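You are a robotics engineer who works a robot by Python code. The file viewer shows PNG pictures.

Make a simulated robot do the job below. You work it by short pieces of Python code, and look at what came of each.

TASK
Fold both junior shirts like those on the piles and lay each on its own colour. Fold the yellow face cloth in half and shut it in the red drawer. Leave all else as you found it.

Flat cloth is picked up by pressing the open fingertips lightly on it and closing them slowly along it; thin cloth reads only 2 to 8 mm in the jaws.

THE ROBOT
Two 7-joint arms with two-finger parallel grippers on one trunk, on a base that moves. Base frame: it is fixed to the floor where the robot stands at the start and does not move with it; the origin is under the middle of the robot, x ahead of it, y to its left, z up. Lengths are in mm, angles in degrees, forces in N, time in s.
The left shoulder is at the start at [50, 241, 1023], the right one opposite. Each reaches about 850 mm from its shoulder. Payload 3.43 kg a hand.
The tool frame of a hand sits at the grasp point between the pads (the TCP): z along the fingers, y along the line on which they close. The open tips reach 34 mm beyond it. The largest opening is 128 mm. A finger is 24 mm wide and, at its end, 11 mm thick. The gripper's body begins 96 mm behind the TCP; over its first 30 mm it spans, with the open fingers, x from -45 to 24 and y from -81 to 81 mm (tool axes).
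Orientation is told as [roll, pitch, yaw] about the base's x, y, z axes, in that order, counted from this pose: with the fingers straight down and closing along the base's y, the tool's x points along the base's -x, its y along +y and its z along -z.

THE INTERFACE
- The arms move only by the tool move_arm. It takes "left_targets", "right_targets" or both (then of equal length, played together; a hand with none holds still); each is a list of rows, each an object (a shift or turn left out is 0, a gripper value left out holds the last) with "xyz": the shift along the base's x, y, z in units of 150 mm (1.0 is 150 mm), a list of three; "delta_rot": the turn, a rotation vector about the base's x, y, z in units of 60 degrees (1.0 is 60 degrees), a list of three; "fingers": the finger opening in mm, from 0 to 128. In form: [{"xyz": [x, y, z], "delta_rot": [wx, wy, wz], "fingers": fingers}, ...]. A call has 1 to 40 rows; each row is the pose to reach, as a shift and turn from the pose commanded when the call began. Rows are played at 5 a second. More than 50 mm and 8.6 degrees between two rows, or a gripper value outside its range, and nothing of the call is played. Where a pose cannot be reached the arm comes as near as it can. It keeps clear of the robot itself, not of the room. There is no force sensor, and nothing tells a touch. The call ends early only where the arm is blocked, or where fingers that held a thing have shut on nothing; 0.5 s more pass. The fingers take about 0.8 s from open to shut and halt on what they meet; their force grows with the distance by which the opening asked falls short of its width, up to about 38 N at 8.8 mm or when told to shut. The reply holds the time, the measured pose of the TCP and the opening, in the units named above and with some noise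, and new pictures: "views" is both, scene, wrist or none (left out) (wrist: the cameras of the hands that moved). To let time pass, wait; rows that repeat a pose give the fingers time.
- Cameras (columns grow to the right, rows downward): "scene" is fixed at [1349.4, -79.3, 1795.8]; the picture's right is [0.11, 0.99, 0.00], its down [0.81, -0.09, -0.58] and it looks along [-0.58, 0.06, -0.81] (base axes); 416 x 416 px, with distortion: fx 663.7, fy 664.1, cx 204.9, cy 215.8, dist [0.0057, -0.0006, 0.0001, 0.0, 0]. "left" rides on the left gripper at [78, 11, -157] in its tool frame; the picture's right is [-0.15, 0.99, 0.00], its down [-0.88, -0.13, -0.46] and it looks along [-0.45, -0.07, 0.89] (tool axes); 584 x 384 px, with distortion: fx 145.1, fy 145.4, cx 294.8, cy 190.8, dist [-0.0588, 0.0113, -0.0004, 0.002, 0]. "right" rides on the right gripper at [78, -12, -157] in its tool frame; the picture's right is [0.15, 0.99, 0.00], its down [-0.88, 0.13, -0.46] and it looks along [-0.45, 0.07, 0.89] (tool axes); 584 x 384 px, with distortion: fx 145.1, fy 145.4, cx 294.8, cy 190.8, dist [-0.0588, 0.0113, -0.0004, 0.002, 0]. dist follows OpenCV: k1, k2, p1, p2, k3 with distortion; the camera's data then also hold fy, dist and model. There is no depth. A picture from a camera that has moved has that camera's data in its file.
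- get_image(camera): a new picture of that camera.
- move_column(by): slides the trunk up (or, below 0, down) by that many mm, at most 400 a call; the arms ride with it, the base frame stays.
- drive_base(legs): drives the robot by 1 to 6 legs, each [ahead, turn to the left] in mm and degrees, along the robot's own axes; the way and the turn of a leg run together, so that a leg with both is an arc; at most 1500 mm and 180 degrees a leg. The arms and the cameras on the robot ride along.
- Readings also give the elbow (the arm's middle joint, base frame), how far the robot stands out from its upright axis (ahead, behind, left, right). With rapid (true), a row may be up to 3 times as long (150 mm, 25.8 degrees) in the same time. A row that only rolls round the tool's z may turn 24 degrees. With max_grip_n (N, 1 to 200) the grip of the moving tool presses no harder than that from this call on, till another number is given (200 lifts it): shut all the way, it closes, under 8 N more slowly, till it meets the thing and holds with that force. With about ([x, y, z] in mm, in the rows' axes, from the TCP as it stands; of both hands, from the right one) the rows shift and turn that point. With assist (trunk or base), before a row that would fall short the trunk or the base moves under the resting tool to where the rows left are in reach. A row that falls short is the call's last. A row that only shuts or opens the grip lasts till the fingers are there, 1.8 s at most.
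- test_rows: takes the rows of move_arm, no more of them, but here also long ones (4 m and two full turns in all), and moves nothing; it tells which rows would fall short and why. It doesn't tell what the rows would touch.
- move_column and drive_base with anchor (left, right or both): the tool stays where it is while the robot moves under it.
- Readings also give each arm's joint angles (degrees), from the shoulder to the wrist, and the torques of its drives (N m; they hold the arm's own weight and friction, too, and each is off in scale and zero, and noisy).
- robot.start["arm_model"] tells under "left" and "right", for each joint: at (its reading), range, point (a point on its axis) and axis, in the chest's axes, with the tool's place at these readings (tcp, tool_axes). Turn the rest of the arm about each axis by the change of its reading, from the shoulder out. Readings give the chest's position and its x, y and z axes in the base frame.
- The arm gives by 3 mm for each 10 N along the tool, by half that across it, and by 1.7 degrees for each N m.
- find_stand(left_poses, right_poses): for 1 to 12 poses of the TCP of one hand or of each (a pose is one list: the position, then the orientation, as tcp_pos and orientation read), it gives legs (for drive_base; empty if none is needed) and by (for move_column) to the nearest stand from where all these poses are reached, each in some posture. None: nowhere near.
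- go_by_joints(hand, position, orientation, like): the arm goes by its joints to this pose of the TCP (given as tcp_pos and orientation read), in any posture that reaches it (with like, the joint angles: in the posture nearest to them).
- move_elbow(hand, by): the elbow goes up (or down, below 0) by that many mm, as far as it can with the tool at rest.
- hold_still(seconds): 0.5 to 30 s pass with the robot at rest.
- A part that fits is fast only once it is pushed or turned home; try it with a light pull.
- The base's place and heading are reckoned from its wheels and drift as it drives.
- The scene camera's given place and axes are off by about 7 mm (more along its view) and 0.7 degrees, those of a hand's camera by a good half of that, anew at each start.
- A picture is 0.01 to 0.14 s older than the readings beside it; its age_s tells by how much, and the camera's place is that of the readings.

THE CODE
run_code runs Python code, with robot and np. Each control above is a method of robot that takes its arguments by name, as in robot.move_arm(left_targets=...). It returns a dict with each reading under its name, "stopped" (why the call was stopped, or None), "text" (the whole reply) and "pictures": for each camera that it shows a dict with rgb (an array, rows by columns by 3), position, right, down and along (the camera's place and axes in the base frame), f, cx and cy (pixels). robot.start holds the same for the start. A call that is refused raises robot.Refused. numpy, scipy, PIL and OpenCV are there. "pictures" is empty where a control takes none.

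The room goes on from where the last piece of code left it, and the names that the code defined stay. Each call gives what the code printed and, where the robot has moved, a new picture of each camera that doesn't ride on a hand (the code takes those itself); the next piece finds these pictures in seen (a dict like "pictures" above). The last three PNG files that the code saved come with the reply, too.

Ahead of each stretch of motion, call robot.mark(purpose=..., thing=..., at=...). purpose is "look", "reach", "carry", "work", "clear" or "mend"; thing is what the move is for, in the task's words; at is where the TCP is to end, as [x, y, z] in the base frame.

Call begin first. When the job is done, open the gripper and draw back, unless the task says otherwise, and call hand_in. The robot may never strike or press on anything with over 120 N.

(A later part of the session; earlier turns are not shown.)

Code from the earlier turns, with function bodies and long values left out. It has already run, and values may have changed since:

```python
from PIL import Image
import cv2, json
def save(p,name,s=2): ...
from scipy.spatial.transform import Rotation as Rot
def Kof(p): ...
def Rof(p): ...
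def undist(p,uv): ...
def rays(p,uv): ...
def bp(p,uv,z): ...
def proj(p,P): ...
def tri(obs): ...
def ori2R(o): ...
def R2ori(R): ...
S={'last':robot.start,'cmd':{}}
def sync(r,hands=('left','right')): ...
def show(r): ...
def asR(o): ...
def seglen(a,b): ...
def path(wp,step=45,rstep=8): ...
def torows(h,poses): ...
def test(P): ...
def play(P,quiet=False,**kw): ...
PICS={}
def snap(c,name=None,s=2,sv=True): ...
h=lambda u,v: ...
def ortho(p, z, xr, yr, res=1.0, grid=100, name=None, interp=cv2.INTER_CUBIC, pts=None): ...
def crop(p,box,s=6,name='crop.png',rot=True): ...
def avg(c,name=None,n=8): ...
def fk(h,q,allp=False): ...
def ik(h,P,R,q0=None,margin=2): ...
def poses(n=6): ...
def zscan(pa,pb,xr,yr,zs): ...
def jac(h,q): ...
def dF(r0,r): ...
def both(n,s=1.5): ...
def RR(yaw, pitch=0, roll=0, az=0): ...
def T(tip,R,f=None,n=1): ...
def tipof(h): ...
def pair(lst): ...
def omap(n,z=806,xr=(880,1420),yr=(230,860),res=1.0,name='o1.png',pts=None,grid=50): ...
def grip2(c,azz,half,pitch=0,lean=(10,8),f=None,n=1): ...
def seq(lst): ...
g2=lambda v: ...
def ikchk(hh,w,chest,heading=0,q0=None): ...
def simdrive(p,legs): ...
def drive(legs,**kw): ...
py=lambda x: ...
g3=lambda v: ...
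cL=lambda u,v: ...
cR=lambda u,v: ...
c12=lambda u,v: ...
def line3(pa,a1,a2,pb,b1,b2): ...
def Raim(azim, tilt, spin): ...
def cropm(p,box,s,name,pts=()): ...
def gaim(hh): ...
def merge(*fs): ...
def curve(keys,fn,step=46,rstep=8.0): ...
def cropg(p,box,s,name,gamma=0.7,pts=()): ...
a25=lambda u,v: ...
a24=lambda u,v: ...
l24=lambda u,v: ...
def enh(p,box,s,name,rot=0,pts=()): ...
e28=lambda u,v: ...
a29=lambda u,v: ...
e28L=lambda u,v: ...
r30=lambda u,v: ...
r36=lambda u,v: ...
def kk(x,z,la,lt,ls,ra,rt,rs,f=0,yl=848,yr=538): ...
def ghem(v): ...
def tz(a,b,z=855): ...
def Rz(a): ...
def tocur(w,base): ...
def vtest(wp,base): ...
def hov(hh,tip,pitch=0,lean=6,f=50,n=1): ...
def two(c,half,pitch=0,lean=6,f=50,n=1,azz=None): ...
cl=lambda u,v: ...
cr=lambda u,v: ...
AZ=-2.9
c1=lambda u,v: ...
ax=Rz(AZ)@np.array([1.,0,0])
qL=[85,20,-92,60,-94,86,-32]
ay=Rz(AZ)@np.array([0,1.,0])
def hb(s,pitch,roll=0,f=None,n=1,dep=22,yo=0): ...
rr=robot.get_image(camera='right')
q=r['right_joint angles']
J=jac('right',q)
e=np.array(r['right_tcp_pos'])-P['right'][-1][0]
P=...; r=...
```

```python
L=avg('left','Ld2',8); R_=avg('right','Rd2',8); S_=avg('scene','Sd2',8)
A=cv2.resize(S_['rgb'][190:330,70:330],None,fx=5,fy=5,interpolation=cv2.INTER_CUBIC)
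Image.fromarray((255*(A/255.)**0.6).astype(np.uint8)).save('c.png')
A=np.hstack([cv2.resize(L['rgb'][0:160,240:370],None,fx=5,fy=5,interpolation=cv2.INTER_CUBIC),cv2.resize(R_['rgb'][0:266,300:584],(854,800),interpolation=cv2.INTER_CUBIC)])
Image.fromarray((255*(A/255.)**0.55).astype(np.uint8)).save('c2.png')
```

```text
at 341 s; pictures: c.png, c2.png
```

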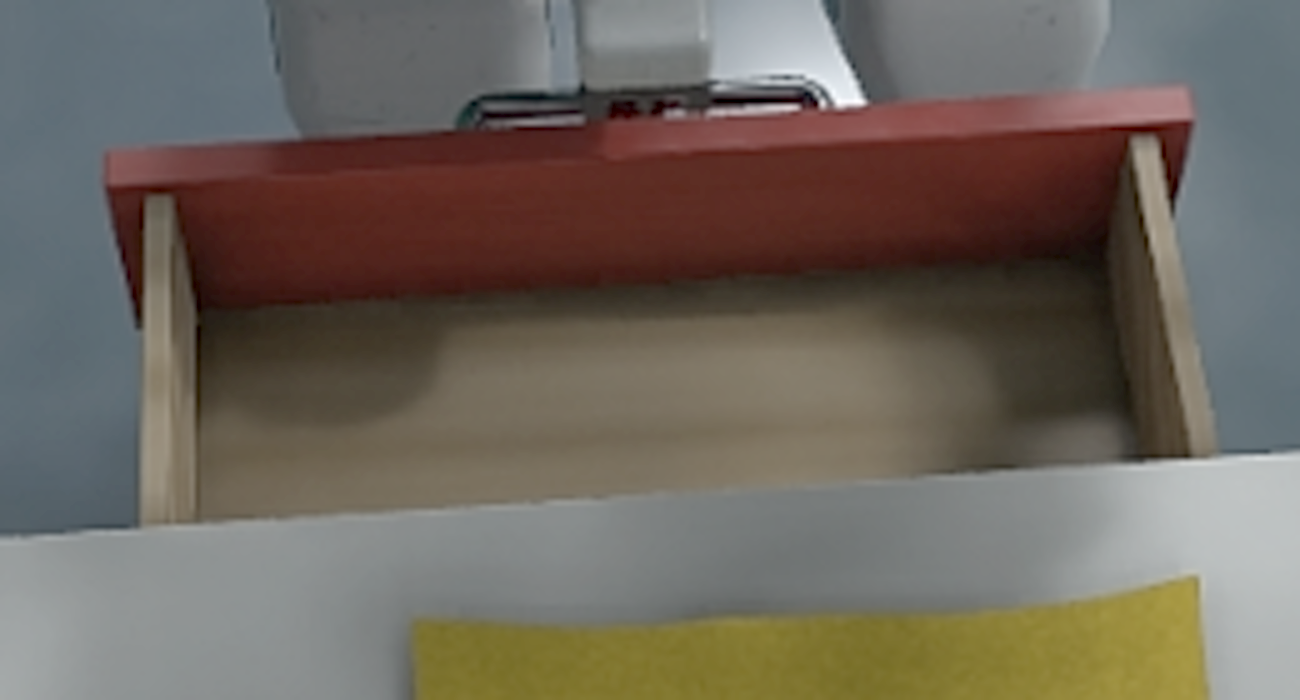

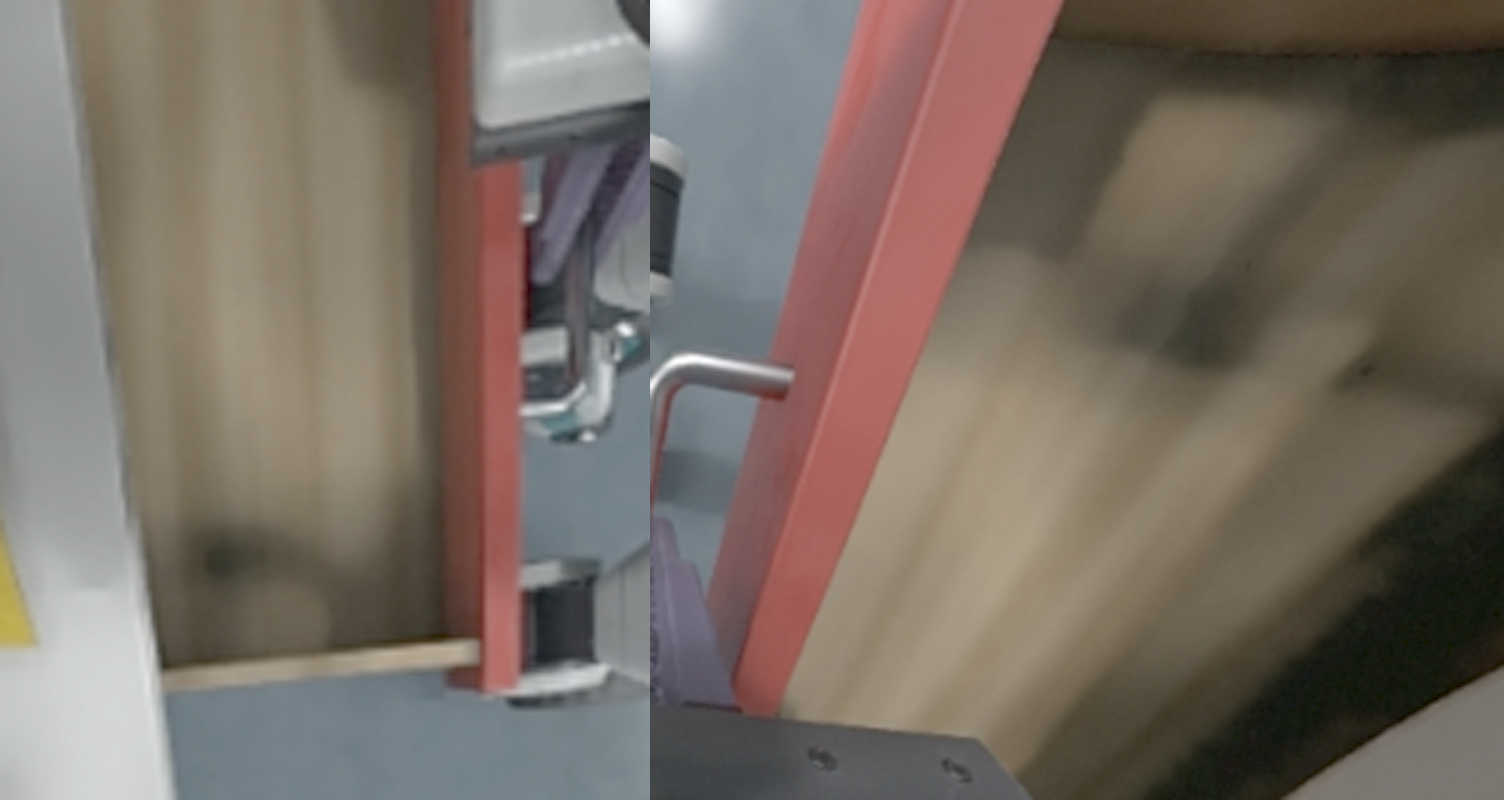

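```python
l2=lambda u,v:(240+(u+.5)/5-.5,(v+.5)/5-.5); r2=lambda u,v:(300+(u-650+.5)/3.007-.5,(v+.5)/3.007-.5); s2=lambda u,v:(70+(u+.5)/5-.5,190+(v+.5)/5-.5)
def u_(p): return float(np.dot(np.ravel(p)[:2]-np.array([0,0]),ax[:2]))
def v_(p): return float(np.dot(np.ravel(p)[:2],ay[:2]))
for z in (760,765,770,775):
    print(z,'inner top L',[round(u_(bp(L,l2(*a),z)),1) for a in [(480,170),(483,690)]],'R',[round(u_(bp(R_,r2(*a),z)),1) for a in [(1060,10),(925,345),(780,712)]],'outer L',[round(u_(bp(L,l2(*a),z)),1) for a in [(522,170),(519,690)]],'R',[round(u_(bp(R_,r2(*a),z)),1) for a in [(958,5),(845,330),(735,680)]],'scene inner',[round(u_(bp(S_,s2(*a),z)),1) for a in [(108,188),(1194,120)]])
for z in (655,660,665,670,675,680):
    print(z,'junction L',[round(u_(bp(L,l2(*a),z)),1) for a in [(440,100),(446,620)]],'scene',[(round(u_(bp(S_,s2(*a),z)),1),round(v_(bp(S_,s2(*a),z)),1)) for a in [(200,311),(1108,256)]])
print('scene side tops inner',[round(v_(bp(S_,s2(*a),760)),1) for a in [(175,197),(1130,140)]])
print('L side inner top',v_(bp(L,l2(478,640),760)),v_(bp(L,l2(165,668),760)))
print('table edge L',[round(u_(bp(L,l2(*a),803)),1) for a in [(70,10),(165,660)]],'scene',[round(u_(bp(S_,s2(*a),803)),1) for a in [(10,538),(1290,452)]])
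print('bar',u_(r['right_tcp_pos']))
print('cloth scene',[(round(u_(bp(S_,s2(*a),807)),1),round(v_(bp(S_,s2(*a),807)),1)) for a in [(414,620),(1198,576)]])
```

```text
760 inner top L [604.5, 605.0] R [607.7, 607.5, 608.5] outer L [586.5, 586.4] R [589.3, 587.6, 588.9] scene inner [627.4, 620.9]
765 inner top L [605.8, 606.3] R [605.5, 605.3, 606.2] outer L [588.0, 587.9] R [587.8, 586.2, 587.4] scene inner [630.9, 624.4]
770 inner top L [607.0, 607.5] R [603.3, 603.1, 604.0] outer L [589.5, 589.4] R [586.3, 584.8, 585.9] scene inner [634.4, 628.0]
775 inner top L [608.3, 608.8] R [601.1, 600.9, 601.7] outer L [591.0, 590.9] R [584.8, 583.3, 584.5] scene inner [637.9, 631.5]
655 junction L [599.1, 602.1] scene [(617.1, -160.3), (613.0, 211.8)]
660 junction L [600.1, 603.1] scene [(620.3, -159.6), (616.2, 210.9)]
665 junction L [601.2, 604.1] scene [(623.6, -158.9), (619.5, 209.9)]
670 junction L [602.2, 605.1] scene [(626.8, -158.3), (622.7, 208.9)]
675 junction L [603.3, 606.1] scene [(630.0, -157.6), (626.0, 207.9)]
680 junction L [604.3, 607.2] scene [(633.2, -157.0), (629.2, 206.9)]
scene side tops inner [-157.1, 207.0]
L side inner top 217.86594971638408 216.1009758596377
table edge L [764.3, 760.2] scene [799.5, 792.6]
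bar 546.7557458174107
cloth scene [(840.7, -66.9), (840.2, 194.7)]
at 341 s; pictures: none, as the robot has not moved
```

```python
cmdR=[np.array(S['cmd']['right'][0]),np.array(S['cmd']['right'][1]),S['cmd']['right'][2]]
robot.mark(purpose='work',thing='red drawer: pull it further open',at=[float(x) for x in hb(240,8)[0]])
r=robot.drive_base(legs=[[-32,-2.5]],anchor='right'); print(r['text'])
```

```text
clock: 342.3
left_tcp_pos: [703.6, 234.7, 993.5]
left_orientation: [0.0, 6.0, 87.6]
left_grip_width: 49.9
left_joint angles: [101.1, 54.5, -82.7, 118.7, -73.9, 95.5, -23.8]
left_joint torques: [11.31, -0.62, 4.94, -1.1, -0.01, -0.22, -0.02]
left_elbow: [577.0, 525.0, 1166.0]
right_tcp_pos: [546.0, 4.8, 727.7]
right_orientation: [-7.1, -0.1, -92.5]
right_grip_width: 11.7
right_joint angles: [88.0, 11.4, -123.0, 121.1, -103.1, 60.3, 22.0]
right_joint torques: [3.77, -3.25, 4.69, 4.33, 2.99, -1.88, 0.5]
right_elbow: [661.0, -247.0, 1104.0]
trunk travel left (down, up): [-297.0, 104.0]
robot x, y, heading: [314.0, 52.0, -2.4]
stands out: [440.0, 280.0, 540.0, 360.0]
chest position: [316.3, 53.1, 1125.8]
chest axes: [[0.9992, -0.0406, -0.0003], [0.0406, 0.9992, 0.0001], [0.0003, -0.0002, 1.0]]
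at 342 s; pictures: scene
```

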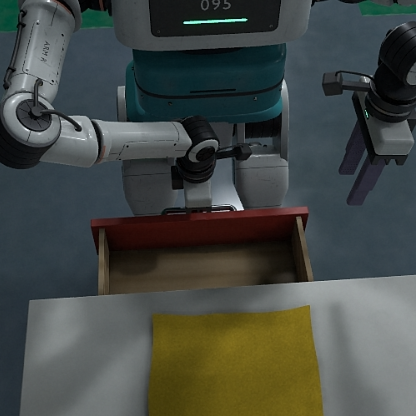

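```python
sync(r,['left']); S['cmd']['right']=cmdR
P=path({'right':[hb(238,8,0,0,3)]}); t=test(P)
if 'every row' in t['text']:
    r=play(P); print(np.array(r['right_tcp_pos'])-P['right'][-1][0],r['right_joint torques'])
    L=avg('left','Ld3',6); R_=avg('right','Rd3',6); S_=avg('scene','Sd3',6)
    Image.fromarray(np.vstack([L['rgb'][:280],R_['rgb'][:280]])).resize((1168,1120),Image.LANCZOS).save('both.png')
```

```text
3 rows: every row is in reach
!! 18.225242537188656 clock: 343.3
left_tcp_pos: [704.2, 234.6, 993.4]
left_orientation: [0.0, 6.0, 87.6]
left_grip_width: 49.9
left_joint angles: [101.1, 54.4, -82.7, 118.6, -73.9, 95.5, -23.8]
left_joint torques: [11.42, -0.8, 4.3, -1.24, 0.01, -0.11, -0.03]
left_elbow: [577.0, 525.0, 1166.0]
right_tcp_pos: [523.0, 5.9, 727.6]
right_orientation: [-5.9, 0.0, -92.4]
right_grip_width: 11.7
right_joint angles: [86.9, 9.7, -123.5, 125.0, -108.1, 61.8, 29.2]
right_joint torques: [2.77, -4.1, 5.21, 6.46, 4.49, -2.58, 0.17]
right_elbow: [662.0, -238.0, 1098.0]
right joints allow a turn about the tool's z of: [170.0, -40.0]
trunk travel left (down, up): [-297.0, 104.0]
robot x, y, heading: [314.0, 52.1, -2.4]
stands out: [450.0, 280.0, 540.0, 350.0]
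chest position: [316.8, 53.1, 1125.8]
chest axes: [[0.9992, -0.0405, -0.0011], [0.0405, 0.9992, 0.0002], [0.0011, -0.0002, 1.0]]
t 343.3 stopped None base [314.0, 52.1, -2.4] chest [316.8, 53.1, 1125.8]
  left [704.2, 234.6, 993.4] [0.0, 6.0, 87.6] w 49.9 elb [577.0, 525.0, 1166.0] q [101.1, 54.4, -82.7, 118.6, -73.9, 95.5, -23.8]
  right [523.0, 5.9, 727.6] [-5.9, 0.0, -92.4] w 11.7 elb [662.0, -238.0, 1098.0] q [86.9, 9.7, -123.5, 125.0, -108.1, 61.8, 29.2]
[18.  -2.1  1.7] [2.77, -4.1, 5.21, 6.46, 4.49, -2.58, 0.17]
at 343 s; pictures: scene, both.png
```

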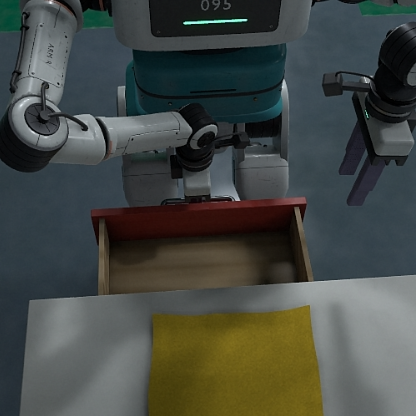

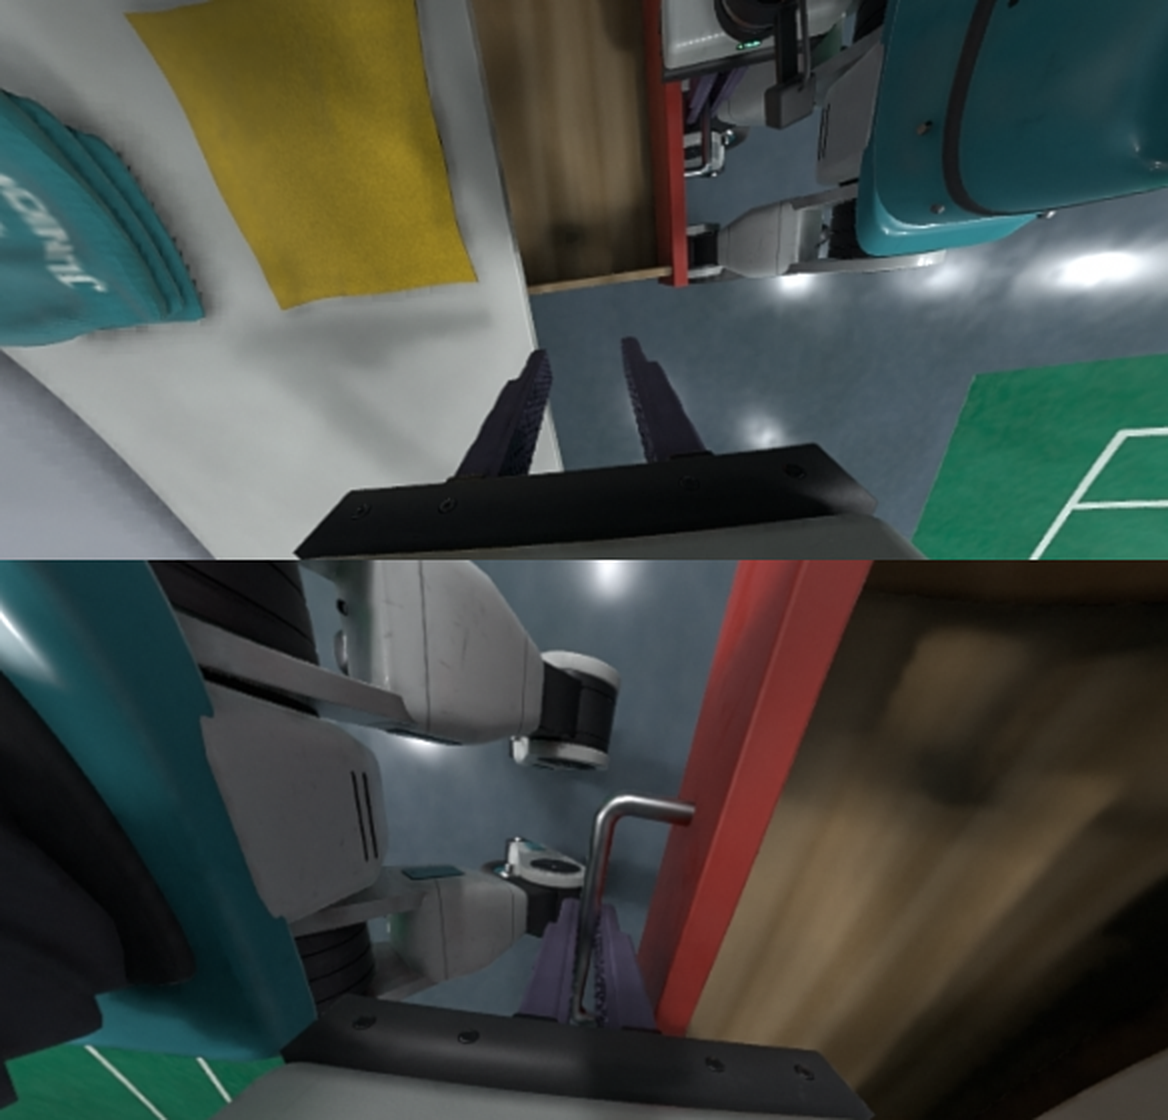

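```python
S['cmd']['right']=[np.array([513.5,6.5,727.7]),ori2R([-6.9,-0.2,-92.5]),0]
L=PICS['Ld3']
for uv in [(477,282),(282,308),(127,15)]:
    p=bp(L,h(*uv),807); print(p,round(u_(p),1),round(v_(p),1))
def uv2(u,v,z): return u*ax+v*ay+np.array([0,0,z])
cc=uv2(949,68,803); print(cc)
def two(c,half,pitch=0,lean=10,f=50,n=1):
    c=np.array(c,float)
    return {'left':T(c+half*ay,RR(90,pitch,-lean,AZ),f,n),'right':T(c-half*ay,RR(-90,pitch,lean,AZ),f,n)}
lt=tipof('left'); RL=S['cmd']['left'][1]
wR=[hb(219,6,0,22,1),hb(219,6,0,22,2,dep=-30),hb(215,4,0,30,1,dep=-75),T([600,-30,850],RR(-90,0,4,AZ),40,1)]
wL=[T(lt,RL,50,1),T(lt,RL,50,2),T(lt,RL,50,1),T([720,215,945],RR(90,0,-7,AZ),50,1)]
w=seq([two(cc+[-130,0,90],100,0,9,56),two(cc+[-25,0,62],97,0,10,56)])
P=path({'left':wL+w['left'],'right':wR+w['right']}); t=test(P)
w=seq([two(cc+[0,0,20],97,0,10,56),two(cc+[0,0,-1],97,0,10,56)])
for hh in w: print(hh,ikchk(hh,w[hh][-1],S['last']['chest position'],-2.35,qL))
```

```text
[[827.  160.8 807. ]] 817.8 202.4
[[1088.   137.1  807. ]] 1079.7 191.9
[[1070.4 -120.5  807. ]] 1075.1 -66.2
[951.2  19.9 803. ]
17 rows: every row is in reach
left (array([ 83.1,   5.1, -85.4,  30.8, -87.8,  82. , -65.8]), np.float64(0.002143264023371458))
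right (array([ 83. ,   8.5, -85.4,  35.1, -87.9,  81.8, -63.8]), np.float64(0.0015884136703736406))
at 343 s; pictures: scene
```

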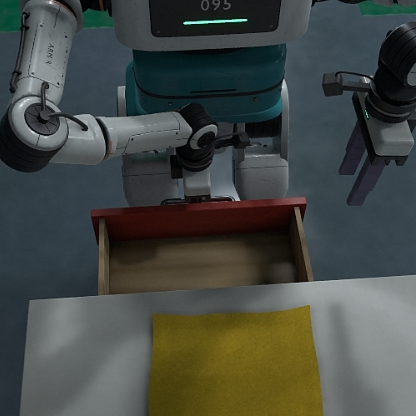

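```python
wR=[hb(219,6,0,0,1),hb(219,6,0,22,1),hb(219,6,0,22,2,dep=-30),hb(215,4,0,30,1,dep=-75),T([600,-30,850],RR(-90,0,4,AZ),40,1)]
wL=[T(lt,RL,50,1),T(lt,RL,50,1),T(lt,RL,50,2),T(lt,RL,50,1),T([720,215,945],RR(90,0,-7,AZ),50,1)]
w=seq([two(cc+[-130,0,90],100,0,9,56),two(cc+[-25,0,62],97,0,10,56)])
P=path({'left':wL+w['left'],'right':wR+w['right']})
robot.mark(purpose='reach',thing='yellow face cloth',at=[float(x) for x in P['right'][-1][0]])
r=play(P); print(np.array(r['right_tcp_pos'])-P['right'][-1][0], np.degrees(Rot.from_matrix(ori2R(r['right_orientation'])@P['right'][-1][1].T).as_rotvec()))
both('y0'); omap('y0',807,(740,1150),(-180,220),0.65)
```

```text
t 347.6 stopped None base [313.9, 52.1, -2.4] chest [315.5, 53.3, 1125.3]
  left [931.3, 122.5, 898.4] [0.1, 10.0, 87.3] w 55.9 elb [684.0, 330.0, 1123.0] q [89.5, 13.0, -87.4, 48.3, -83.8, 85.9, -55.4]
  right [919.9, -81.9, 899.0] [-0.4, 10.0, -92.9] w 56.8 elb [656.0, -266.0, 1153.0] q [96.0, 15.4, -102.6, 51.0, -70.0, 79.8, -56.2]
[-1.1  1.   0.5] [0.  0.4 0.1]
at 348 s; pictures: scene, both.png, o1.png
```

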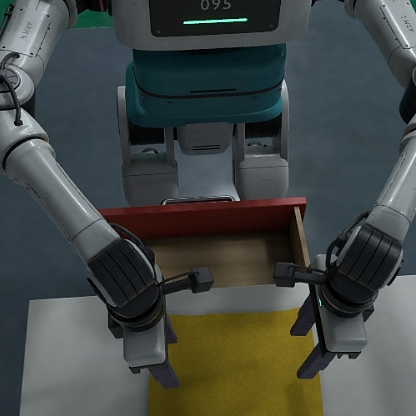

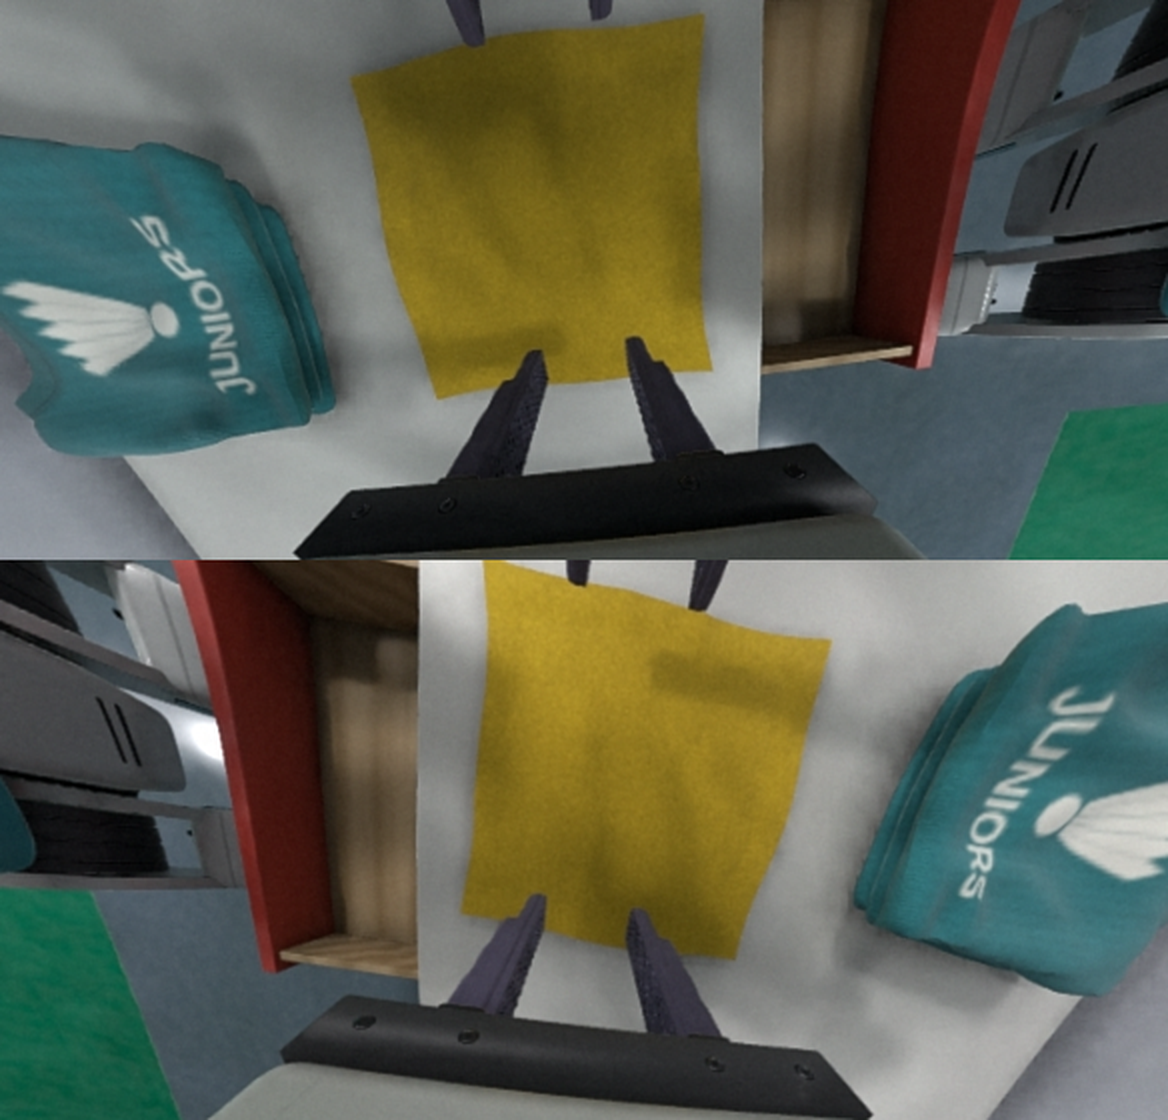

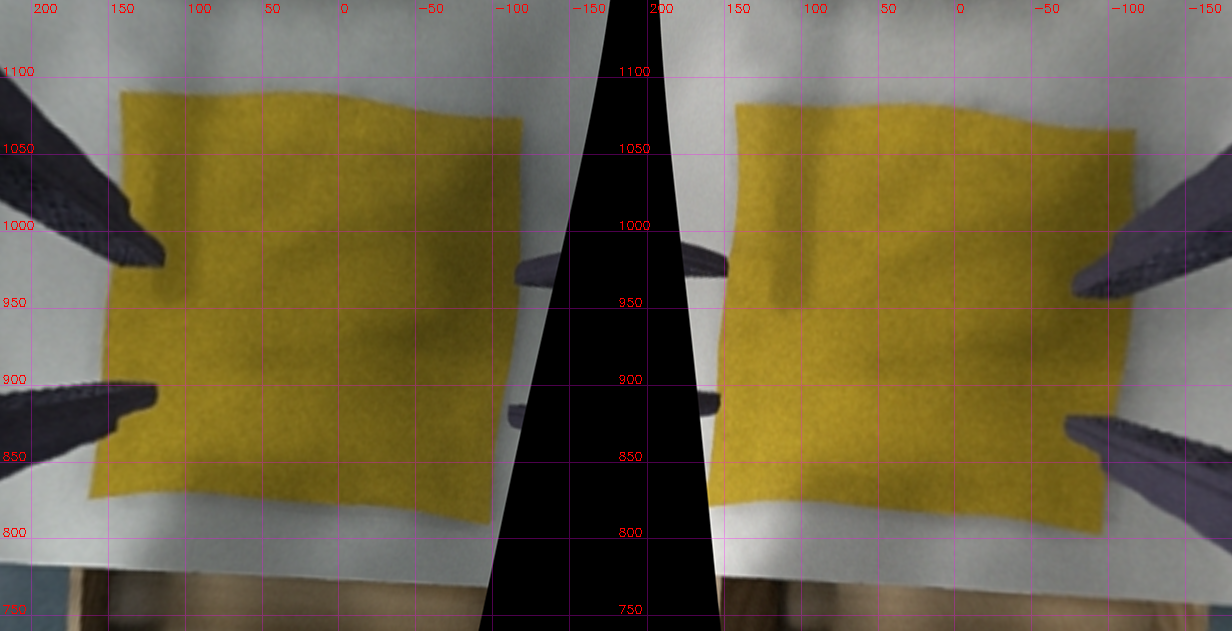

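```python
L=PICS['Ly0'];R_=PICS['Ry0']
for hh in ('left','right'):
    Rm=ori2R(r[hh+'_orientation']); tp=np.array(r[hh+'_tcp_pos'])+34*Rm[:,2]
    for nm,p in (('L',L),('R',R_)):
        print(hh,nm,np.round(tp,1),[np.round(bp(p,proj(p,np.array([tp+s*28*Rm[:,1]]))[0],807)[0],1).tolist() for s in (1,-1)])
def edges(p):
    im=ortho(p,807,(780,1120),(-140,190),0.5,grid=0).astype(float)
    m=(im[...,0]-im[...,2])>45
    out=[]
    for y in (130,100,60,20,-20,-60,-85):
        col=m[:,int((190-y)/0.5)]; idx=np.where(col)[0]
        out.append((y,1120-0.5*idx[0],1120-0.5*idx[-1],1120-0.25*(idx[0]+idx[-1])))
    return out
for p in (L,R_): print(edges(p))
```

```text
left L [931.  116.6 864.9] [[898.8, 130.3, 807.0], [970.8, 126.9, 807.0]]
left R [931.  116.6 864.9] [[900.6, 161.1, 807.0], [972.5, 157.6, 807.0]]
right L [920.  -76.  865.5] [[956.8, -121.6, 807.0], [884.5, -118.4, 807.0]]
right R [920.  -76.  865.5] [[958.5, -90.2, 807.0], [886.3, -86.8, 807.0]]
[(130, np.float64(1090.5), np.float64(829.5), np.float64(960.0)), (100, np.float64(1088.5), np.float64(830.5), np.float64(959.5)), (60, np.float64(1089.5), np.float64(827.5), np.float64(958.5)), (20, np.float64(1090.0), np.float64(824.5), np.float64(957.25)), (-20, np.float64(1085.0), np.float64(822.5), np.float64(953.75)), (-60, np.float64(1076.5), np.float64(817.0), np.float64(946.75)), (-85, np.float64(1073.5), np.float64(811.5), np.float64(942.5))]
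[(130, np.float64(1083.0), np.float64(823.5), np.float64(953.25)), (100, np.float64(1081.5), np.float64(824.5), np.float64(953.0)), (60, np.float64(1082.0), np.float64(821.0), np.float64(951.5)), (20, np.float64(1083.0), np.float64(817.5), np.float64(950.25)), (-20, np.float64(1077.5), np.float64(815.0), np.float64(946.25)), (-60, np.float64(1069.0), np.float64(809.5), np.float64(939.25)), (-85, np.float64(1066.0), np.float64(804.0), np.float64(935.0))]
at 348 s; pictures: none, as the robot has not moved
```

```python
def two(c,half,pitch=0,lean=10,f=50,n=1,a=AZ):
    c=np.array(c,float); e=Rz(a)@np.array([0,1.,0])
    return {'left':T(c+half*e,RR(90,pitch,-lean,a),f,n),'right':T(c-half*e,RR(-90,pitch,lean,a),f,n)}
cy=np.array([948.5,16.5,803]); aY=-4.6
P=path(seq([two(cy+[-2,0,22],95,0,10,52,2,aY),two(cy+[0,0,-1],95,0,10,52,2,aY)])); t=test(P)
if 'every row' in t['text']:
    robot.mark(purpose='reach',thing='yellow face cloth',at=[float(x) for x in P['right'][-1][0]])
    r=play(P); dz=[r[hh+'_tcp_pos'][2]-P[hh][-1][0][2] for hh in P]; print(dz,[np.round(np.array(r[hh+'_tcp_pos'])-P[hh][-1][0],1) for hh in P])
    if min(dz)>1.2 and max(dz)<6:
        P=path(seq([two(cy+[0,0,-1],95,0,10,0,7,aY)]))
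        robot.mark(purpose='work',thing='yellow face cloth: pinch its middle line',at=[float(x) for x in P['right'][-1][0]])
        r=play(P)
    both('y1')
```

```text
4 rows: every row is in reach
t 348.8 stopped None base [313.9, 52.1, -2.4] chest [314.4, 53.4, 1125.6]
  left [955.3, 117.2, 840.2] [-0.3, 10.1, 85.4] w 51.9 elb [684.0, 279.0, 1095.0] q [84.2, 3.6, -88.1, 28.9, -84.8, 81.6, -68.0]
  right [938.7, -83.4, 838.5] [0.1, 10.2, -94.5] w 51.7 elb [662.0, -240.0, 1115.0] q [88.9, 10.6, -103.1, 40.1, -71.4, 75.5, -60.8]
[np.float64(4.716536397584946), np.float64(3.0165363975849004)] [array([-1.3,  0.1,  4.7]), array([-1.7,  0.7,  3. ])]
t 356.5 stopped None base [313.9, 52.1, -2.4] chest [314.7, 53.4, 1125.3]
  left [955.8, 116.5, 840.2] [-0.3, 10.0, 85.1] w 8.4 elb [685.0, 278.0, 1095.0] q [84.3, 3.3, -88.1, 28.4, -84.8, 81.8, -68.4]
  right [939.6, -83.3, 839.2] [-0.1, 10.5, -94.8] w 8.8 elb [663.0, -240.0, 1115.0] q [88.9, 10.5, -102.9, 39.7, -71.2, 75.7, -60.9]
at 357 s; pictures: scene, both.png
```

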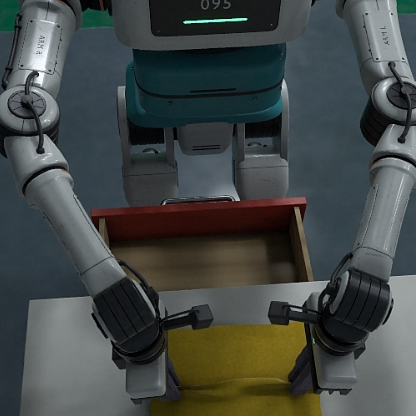

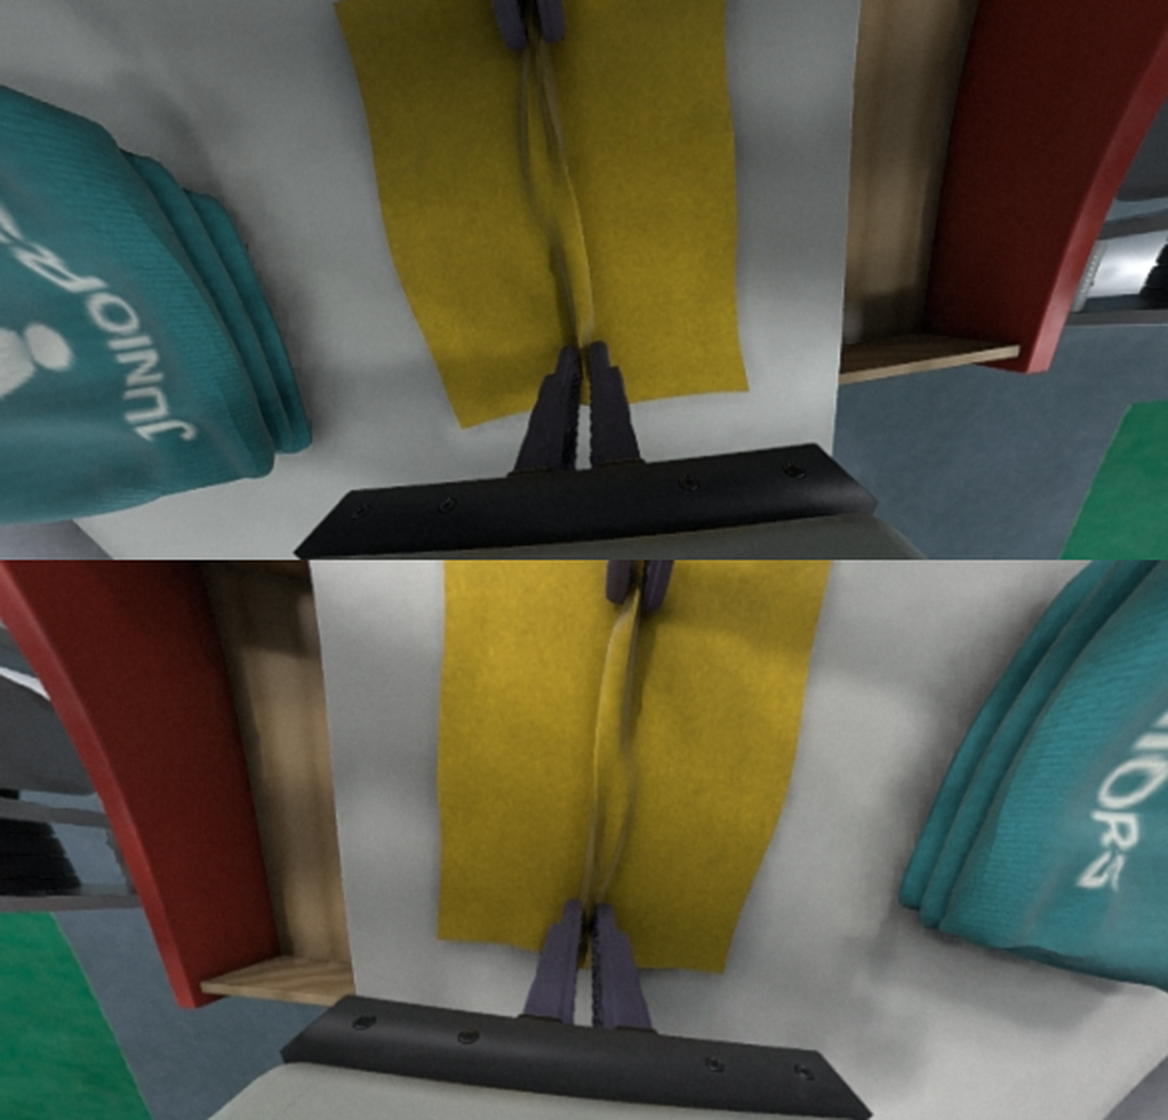

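```python
g4=lambda v:two(v[:3],v[3],v[4],v[5],0,1,v[6])
pe=uv2(715,36,925)
keys=[(0,[948.5,16.5,802,95,0,10,aY]),(2,[947,16.5,840,95,0,10,aY]),(6,[925,15,920,96,0,8,-4.2]),(9,[850,8,945,96.5,0,6,-3.5]),(13,[pe[0],pe[1],pe[2],96.5,-8,6,AZ])]
P=curve(keys,g4,step=34); t=test(P)
if 'every row' in t['text']:
    robot.mark(purpose='carry',thing='yellow face cloth, folded in half, to the red drawer',at=[float(x) for x in P['right'][-1][0]])
    r=play(P); both('y2')
    S_=avg('scene','Sy2',5); A=cv2.resize(S_['rgb'][110:330,70:350],None,fx=4,fy=4,interpolation=cv2.INTER_CUBIC)
    Image.fromarray((255*(A/255.)**0.7).astype(np.uint8)).save('c.png')
```

```text
14 rows: every row is in reach
t 359.8 stopped None base [313.9, 52.1, -2.4] chest [316.1, 53.2, 1126.2]
  left [716.0, 99.7, 959.3] [-8.3, 6.4, 86.1] w 4.6 elb [653.0, 426.0, 1169.0] q [98.8, 31.5, -86.9, 116.5, -87.4, 86.4, -5.6]
  right [705.4, -99.2, 959.0] [7.9, 6.5, -92.3] w 8.6 elb [563.0, -403.0, 1217.0] q [114.1, 44.9, -103.9, 122.5, -80.0, 75.7, -13.8]
at 363 s; pictures: scene, both.png, c.png
```

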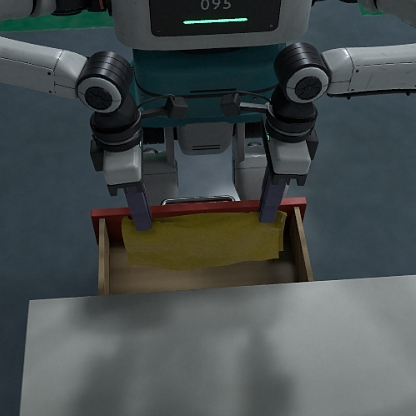

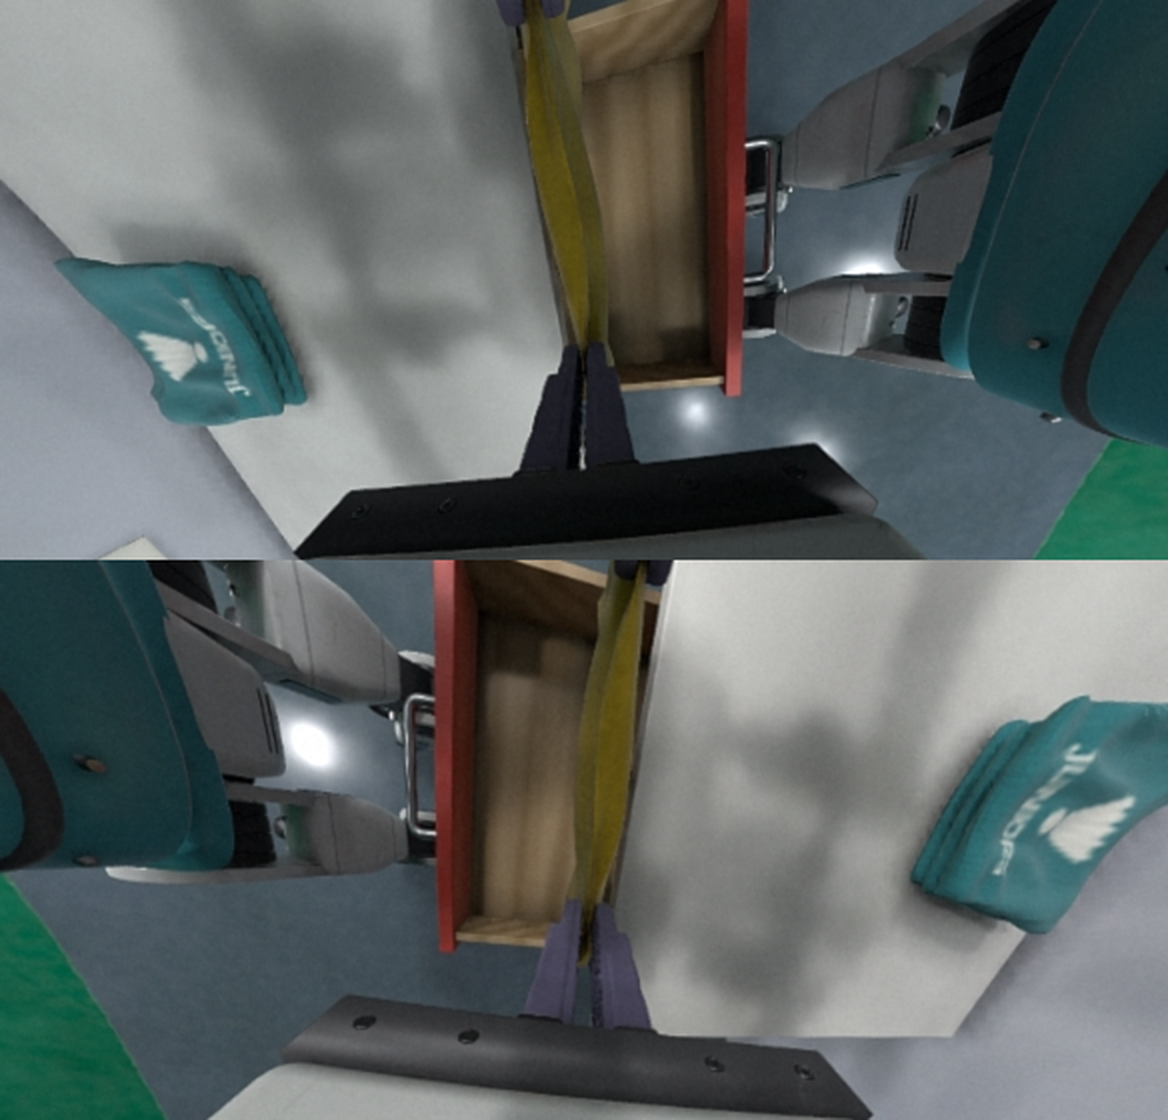

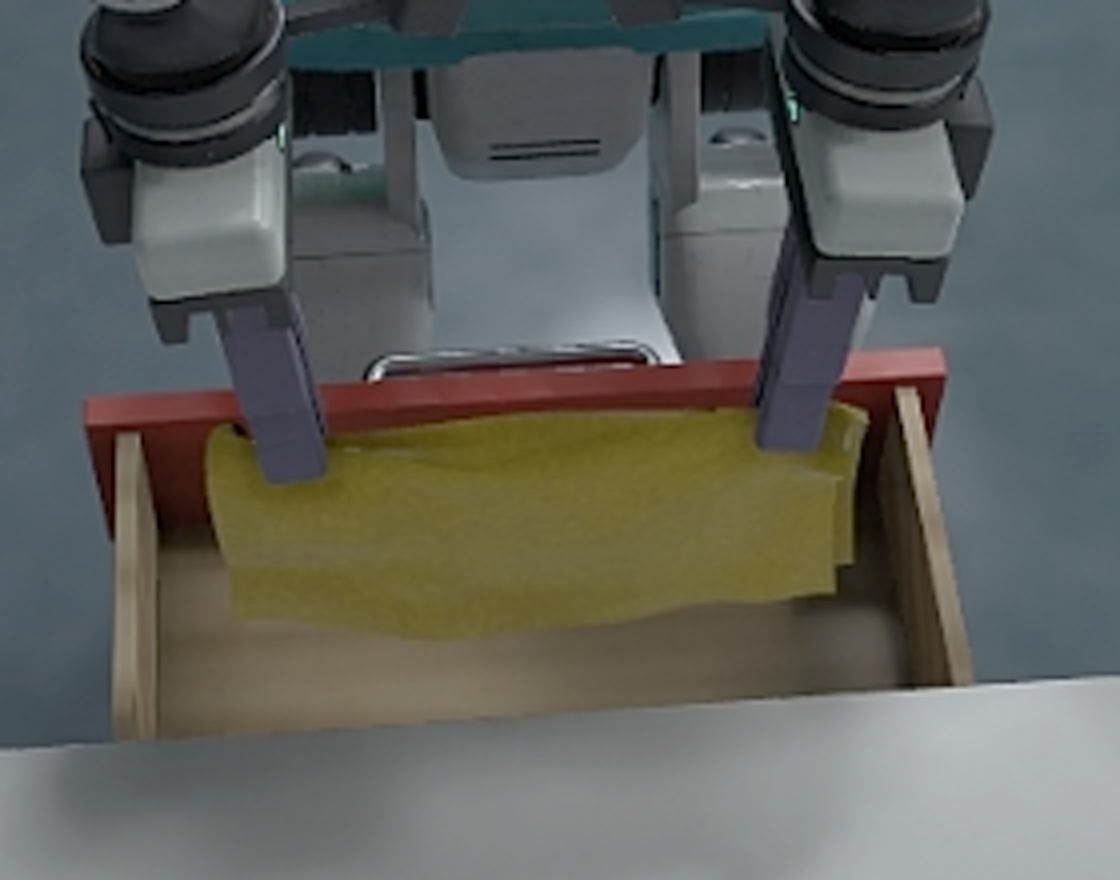

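```python
def k4(u,z,pitch,v=36,half=96.5,lean=6):
    p=uv2(u,v,z); return [p[0],p[1],p[2],half,pitch,lean,AZ]
keys=[(0,k4(715,925,-8)),(3,k4(731,830,-10)),(4.5,k4(733,792,-10)),(7,k4(692,750,-9)),(10,k4(645,706,-5)),(12,k4(620,689,-1))]
P=curve(keys,g4,step=24); t=test(P)
if 'every row' in t['text']:
    robot.mark(purpose='carry',thing='yellow face cloth, folded in half, into the red drawer',at=[float(x) for x in P['right'][-1][0]])
    r=play(P); print([np.round(np.array(r[hh+'_tcp_pos'])-P[hh][-1][0],1) for hh in P]); both('y3')
    S_=avg('scene','Sy3',5); A=cv2.resize(S_['rgb'][110:330,70:350],None,fx=4,fy=4,interpolation=cv2.INTER_CUBIC)
    Image.fromarray((255*(A/255.)**0.7).astype(np.uint8)).save('c.png')
```

```text
14 rows: every row is in reach
t 366.0 stopped None base [314.0, 52.1, -2.4] chest [315.7, 53.3, 1126.3]
  left [627.3, 103.9, 726.7] [-2.0, 6.3, 86.9] w 4.6 elb [645.0, 420.0, 1039.0] q [72.9, 29.9, -106.9, 120.6, -119.2, 70.6, 6.2]
  right [615.7, -94.1, 724.8] [1.2, 6.5, -92.9] w 8.6 elb [593.0, -388.0, 1095.0] q [85.1, 40.7, -122.0, 126.3, -117.5, 58.4, 4.1]
[array([ 1.8, -0.6,  3.9]), array([0.3, 1.2, 2. ])]
at 366 s; pictures: scene, both.png, c.png
```

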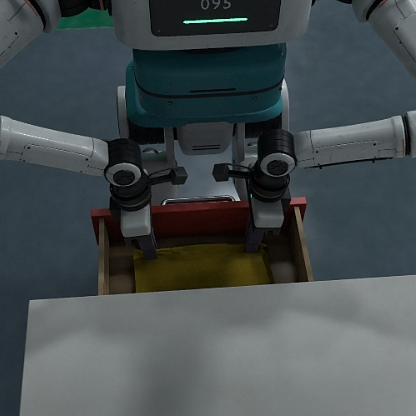

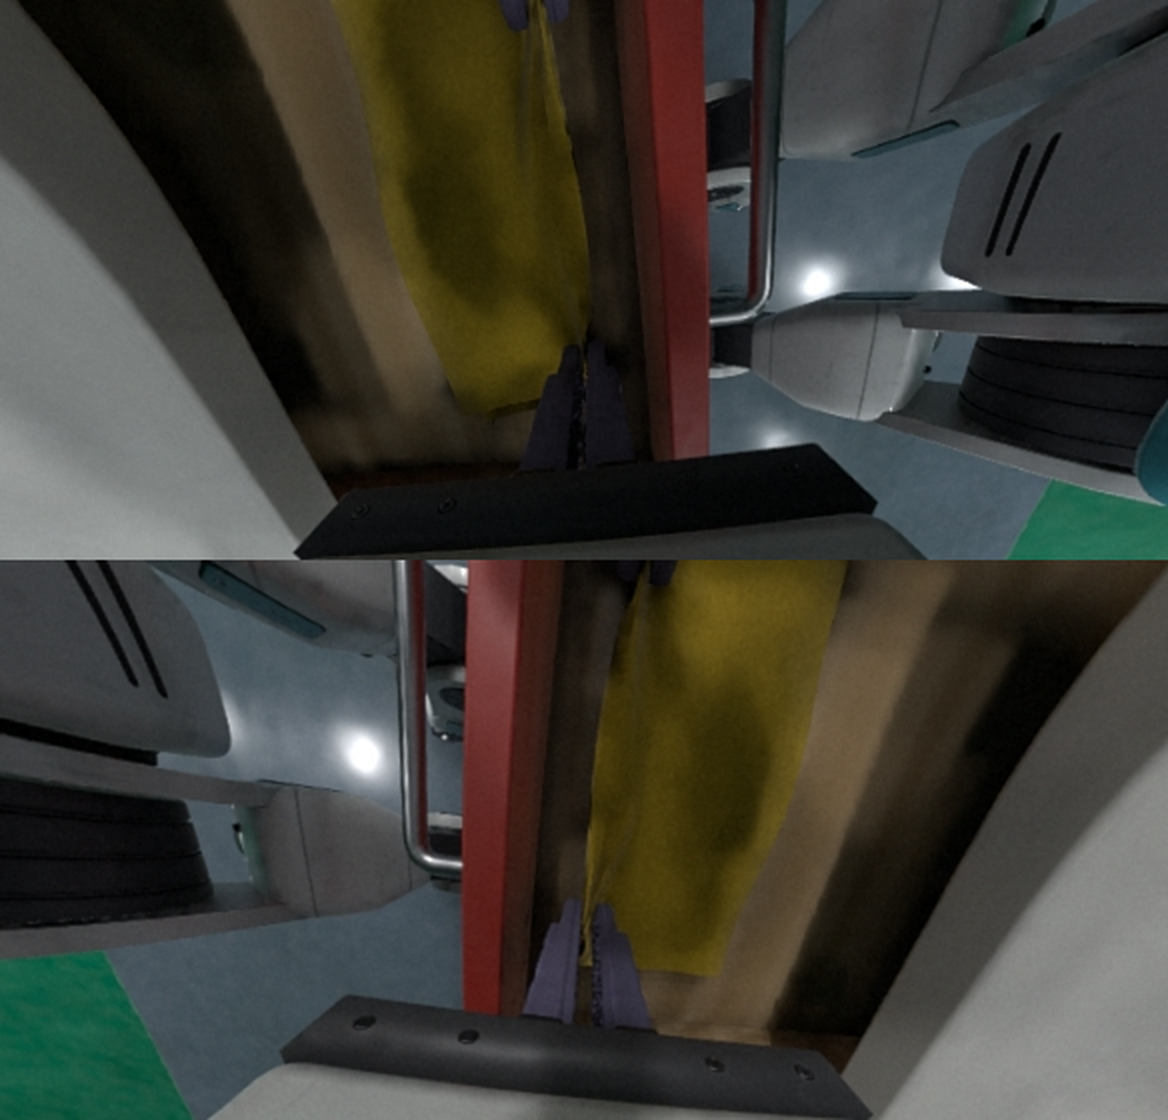

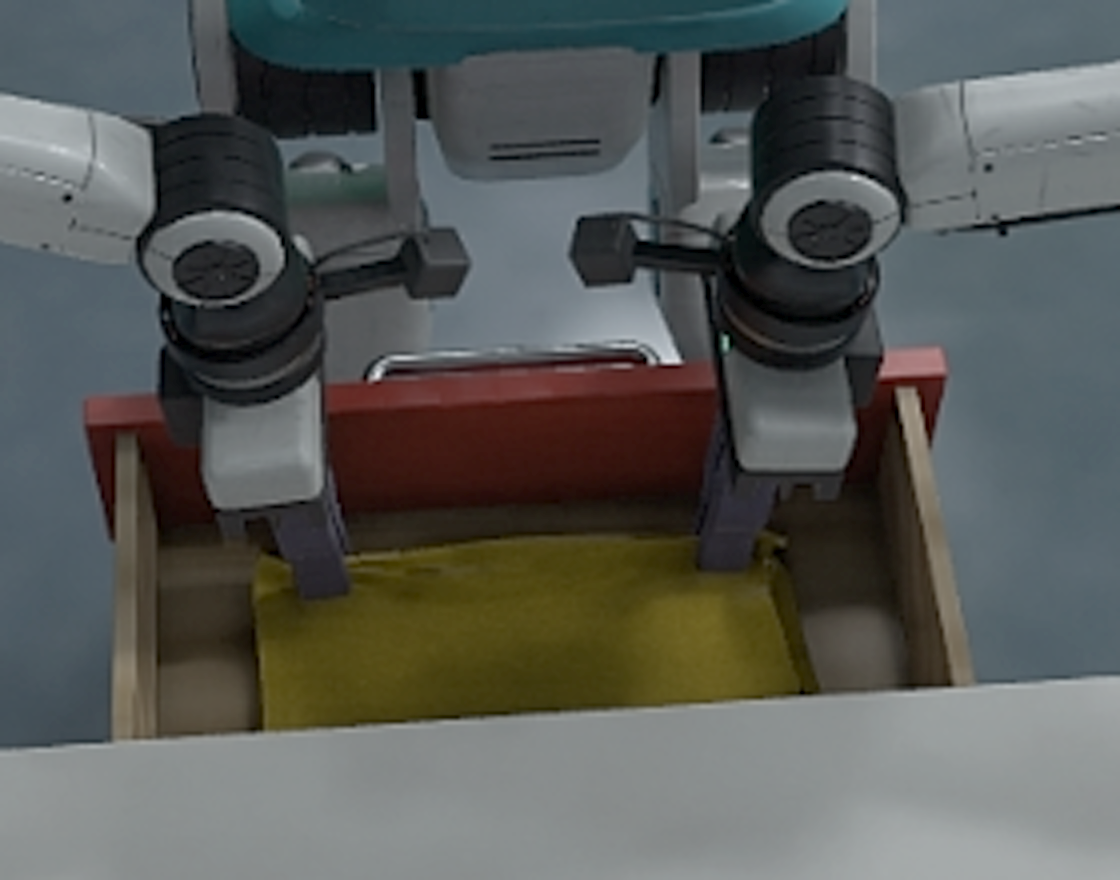

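```python
def w4(u,z,pitch,f,n,v=36,half=96.5,lean=6): return two(uv2(u,v,z),half,pitch,lean,f,n,AZ)
P=path(seq([w4(620,693,0,0,1),w4(620,693,0,22,1),w4(614,704,4,22,1),w4(609,720,7,22,1),w4(615,775,5,26,2),w4(640,850,0,30,2)])); t=test(P)
if 'every row' in t['text']:
    robot.mark(purpose='clear',thing='yellow face cloth in the red drawer',at=[float(x) for x in P['right'][-1][0]])
    r=play(P); L=avg('left','Ly4',6);R_=avg('right','Ry4',6)
    A=np.vstack([L['rgb'][:280],R_['rgb'][:280]]); Image.fromarray((255*(A/255.)**0.7).astype(np.uint8)).resize((1168,1120),Image.LANCZOS).save('both.png')
    A=np.hstack([ortho(p,690,(540,800),(-200,200),0.6,grid=50) for p in (L,R_)]); Image.fromarray((255*(A/255.)**0.7).astype(np.uint8)).save('o1.png')
    S_=avg('scene','Sy4',5); A=cv2.resize(S_['rgb'][110:330,70:350],None,fx=4,fy=4,interpolation=cv2.INTER_CUBIC)
    Image.fromarray((255*(A/255.)**0.7).astype(np.uint8)).save('c.png')
```

```text
8 rows: every row is in reach
t 368.6 stopped None base [313.9, 52.1, -2.4] chest [316.0, 53.2, 1125.1]
  left [645.5, 104.1, 883.9] [-0.1, 6.1, 87.3] w 30.6 elb [654.0, 429.0, 1126.0] q [90.4, 32.2, -91.7, 125.3, -91.0, 82.5, 2.7]
  right [634.6, -96.5, 884.3] [-0.2, 6.1, -92.8] w 30.8 elb [569.0, -407.0, 1187.0] q [107.3, 45.7, -109.9, 131.6, -84.8, 70.6, -6.4]
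at 369 s; pictures: scene, both.png, o1.png, c.png
```

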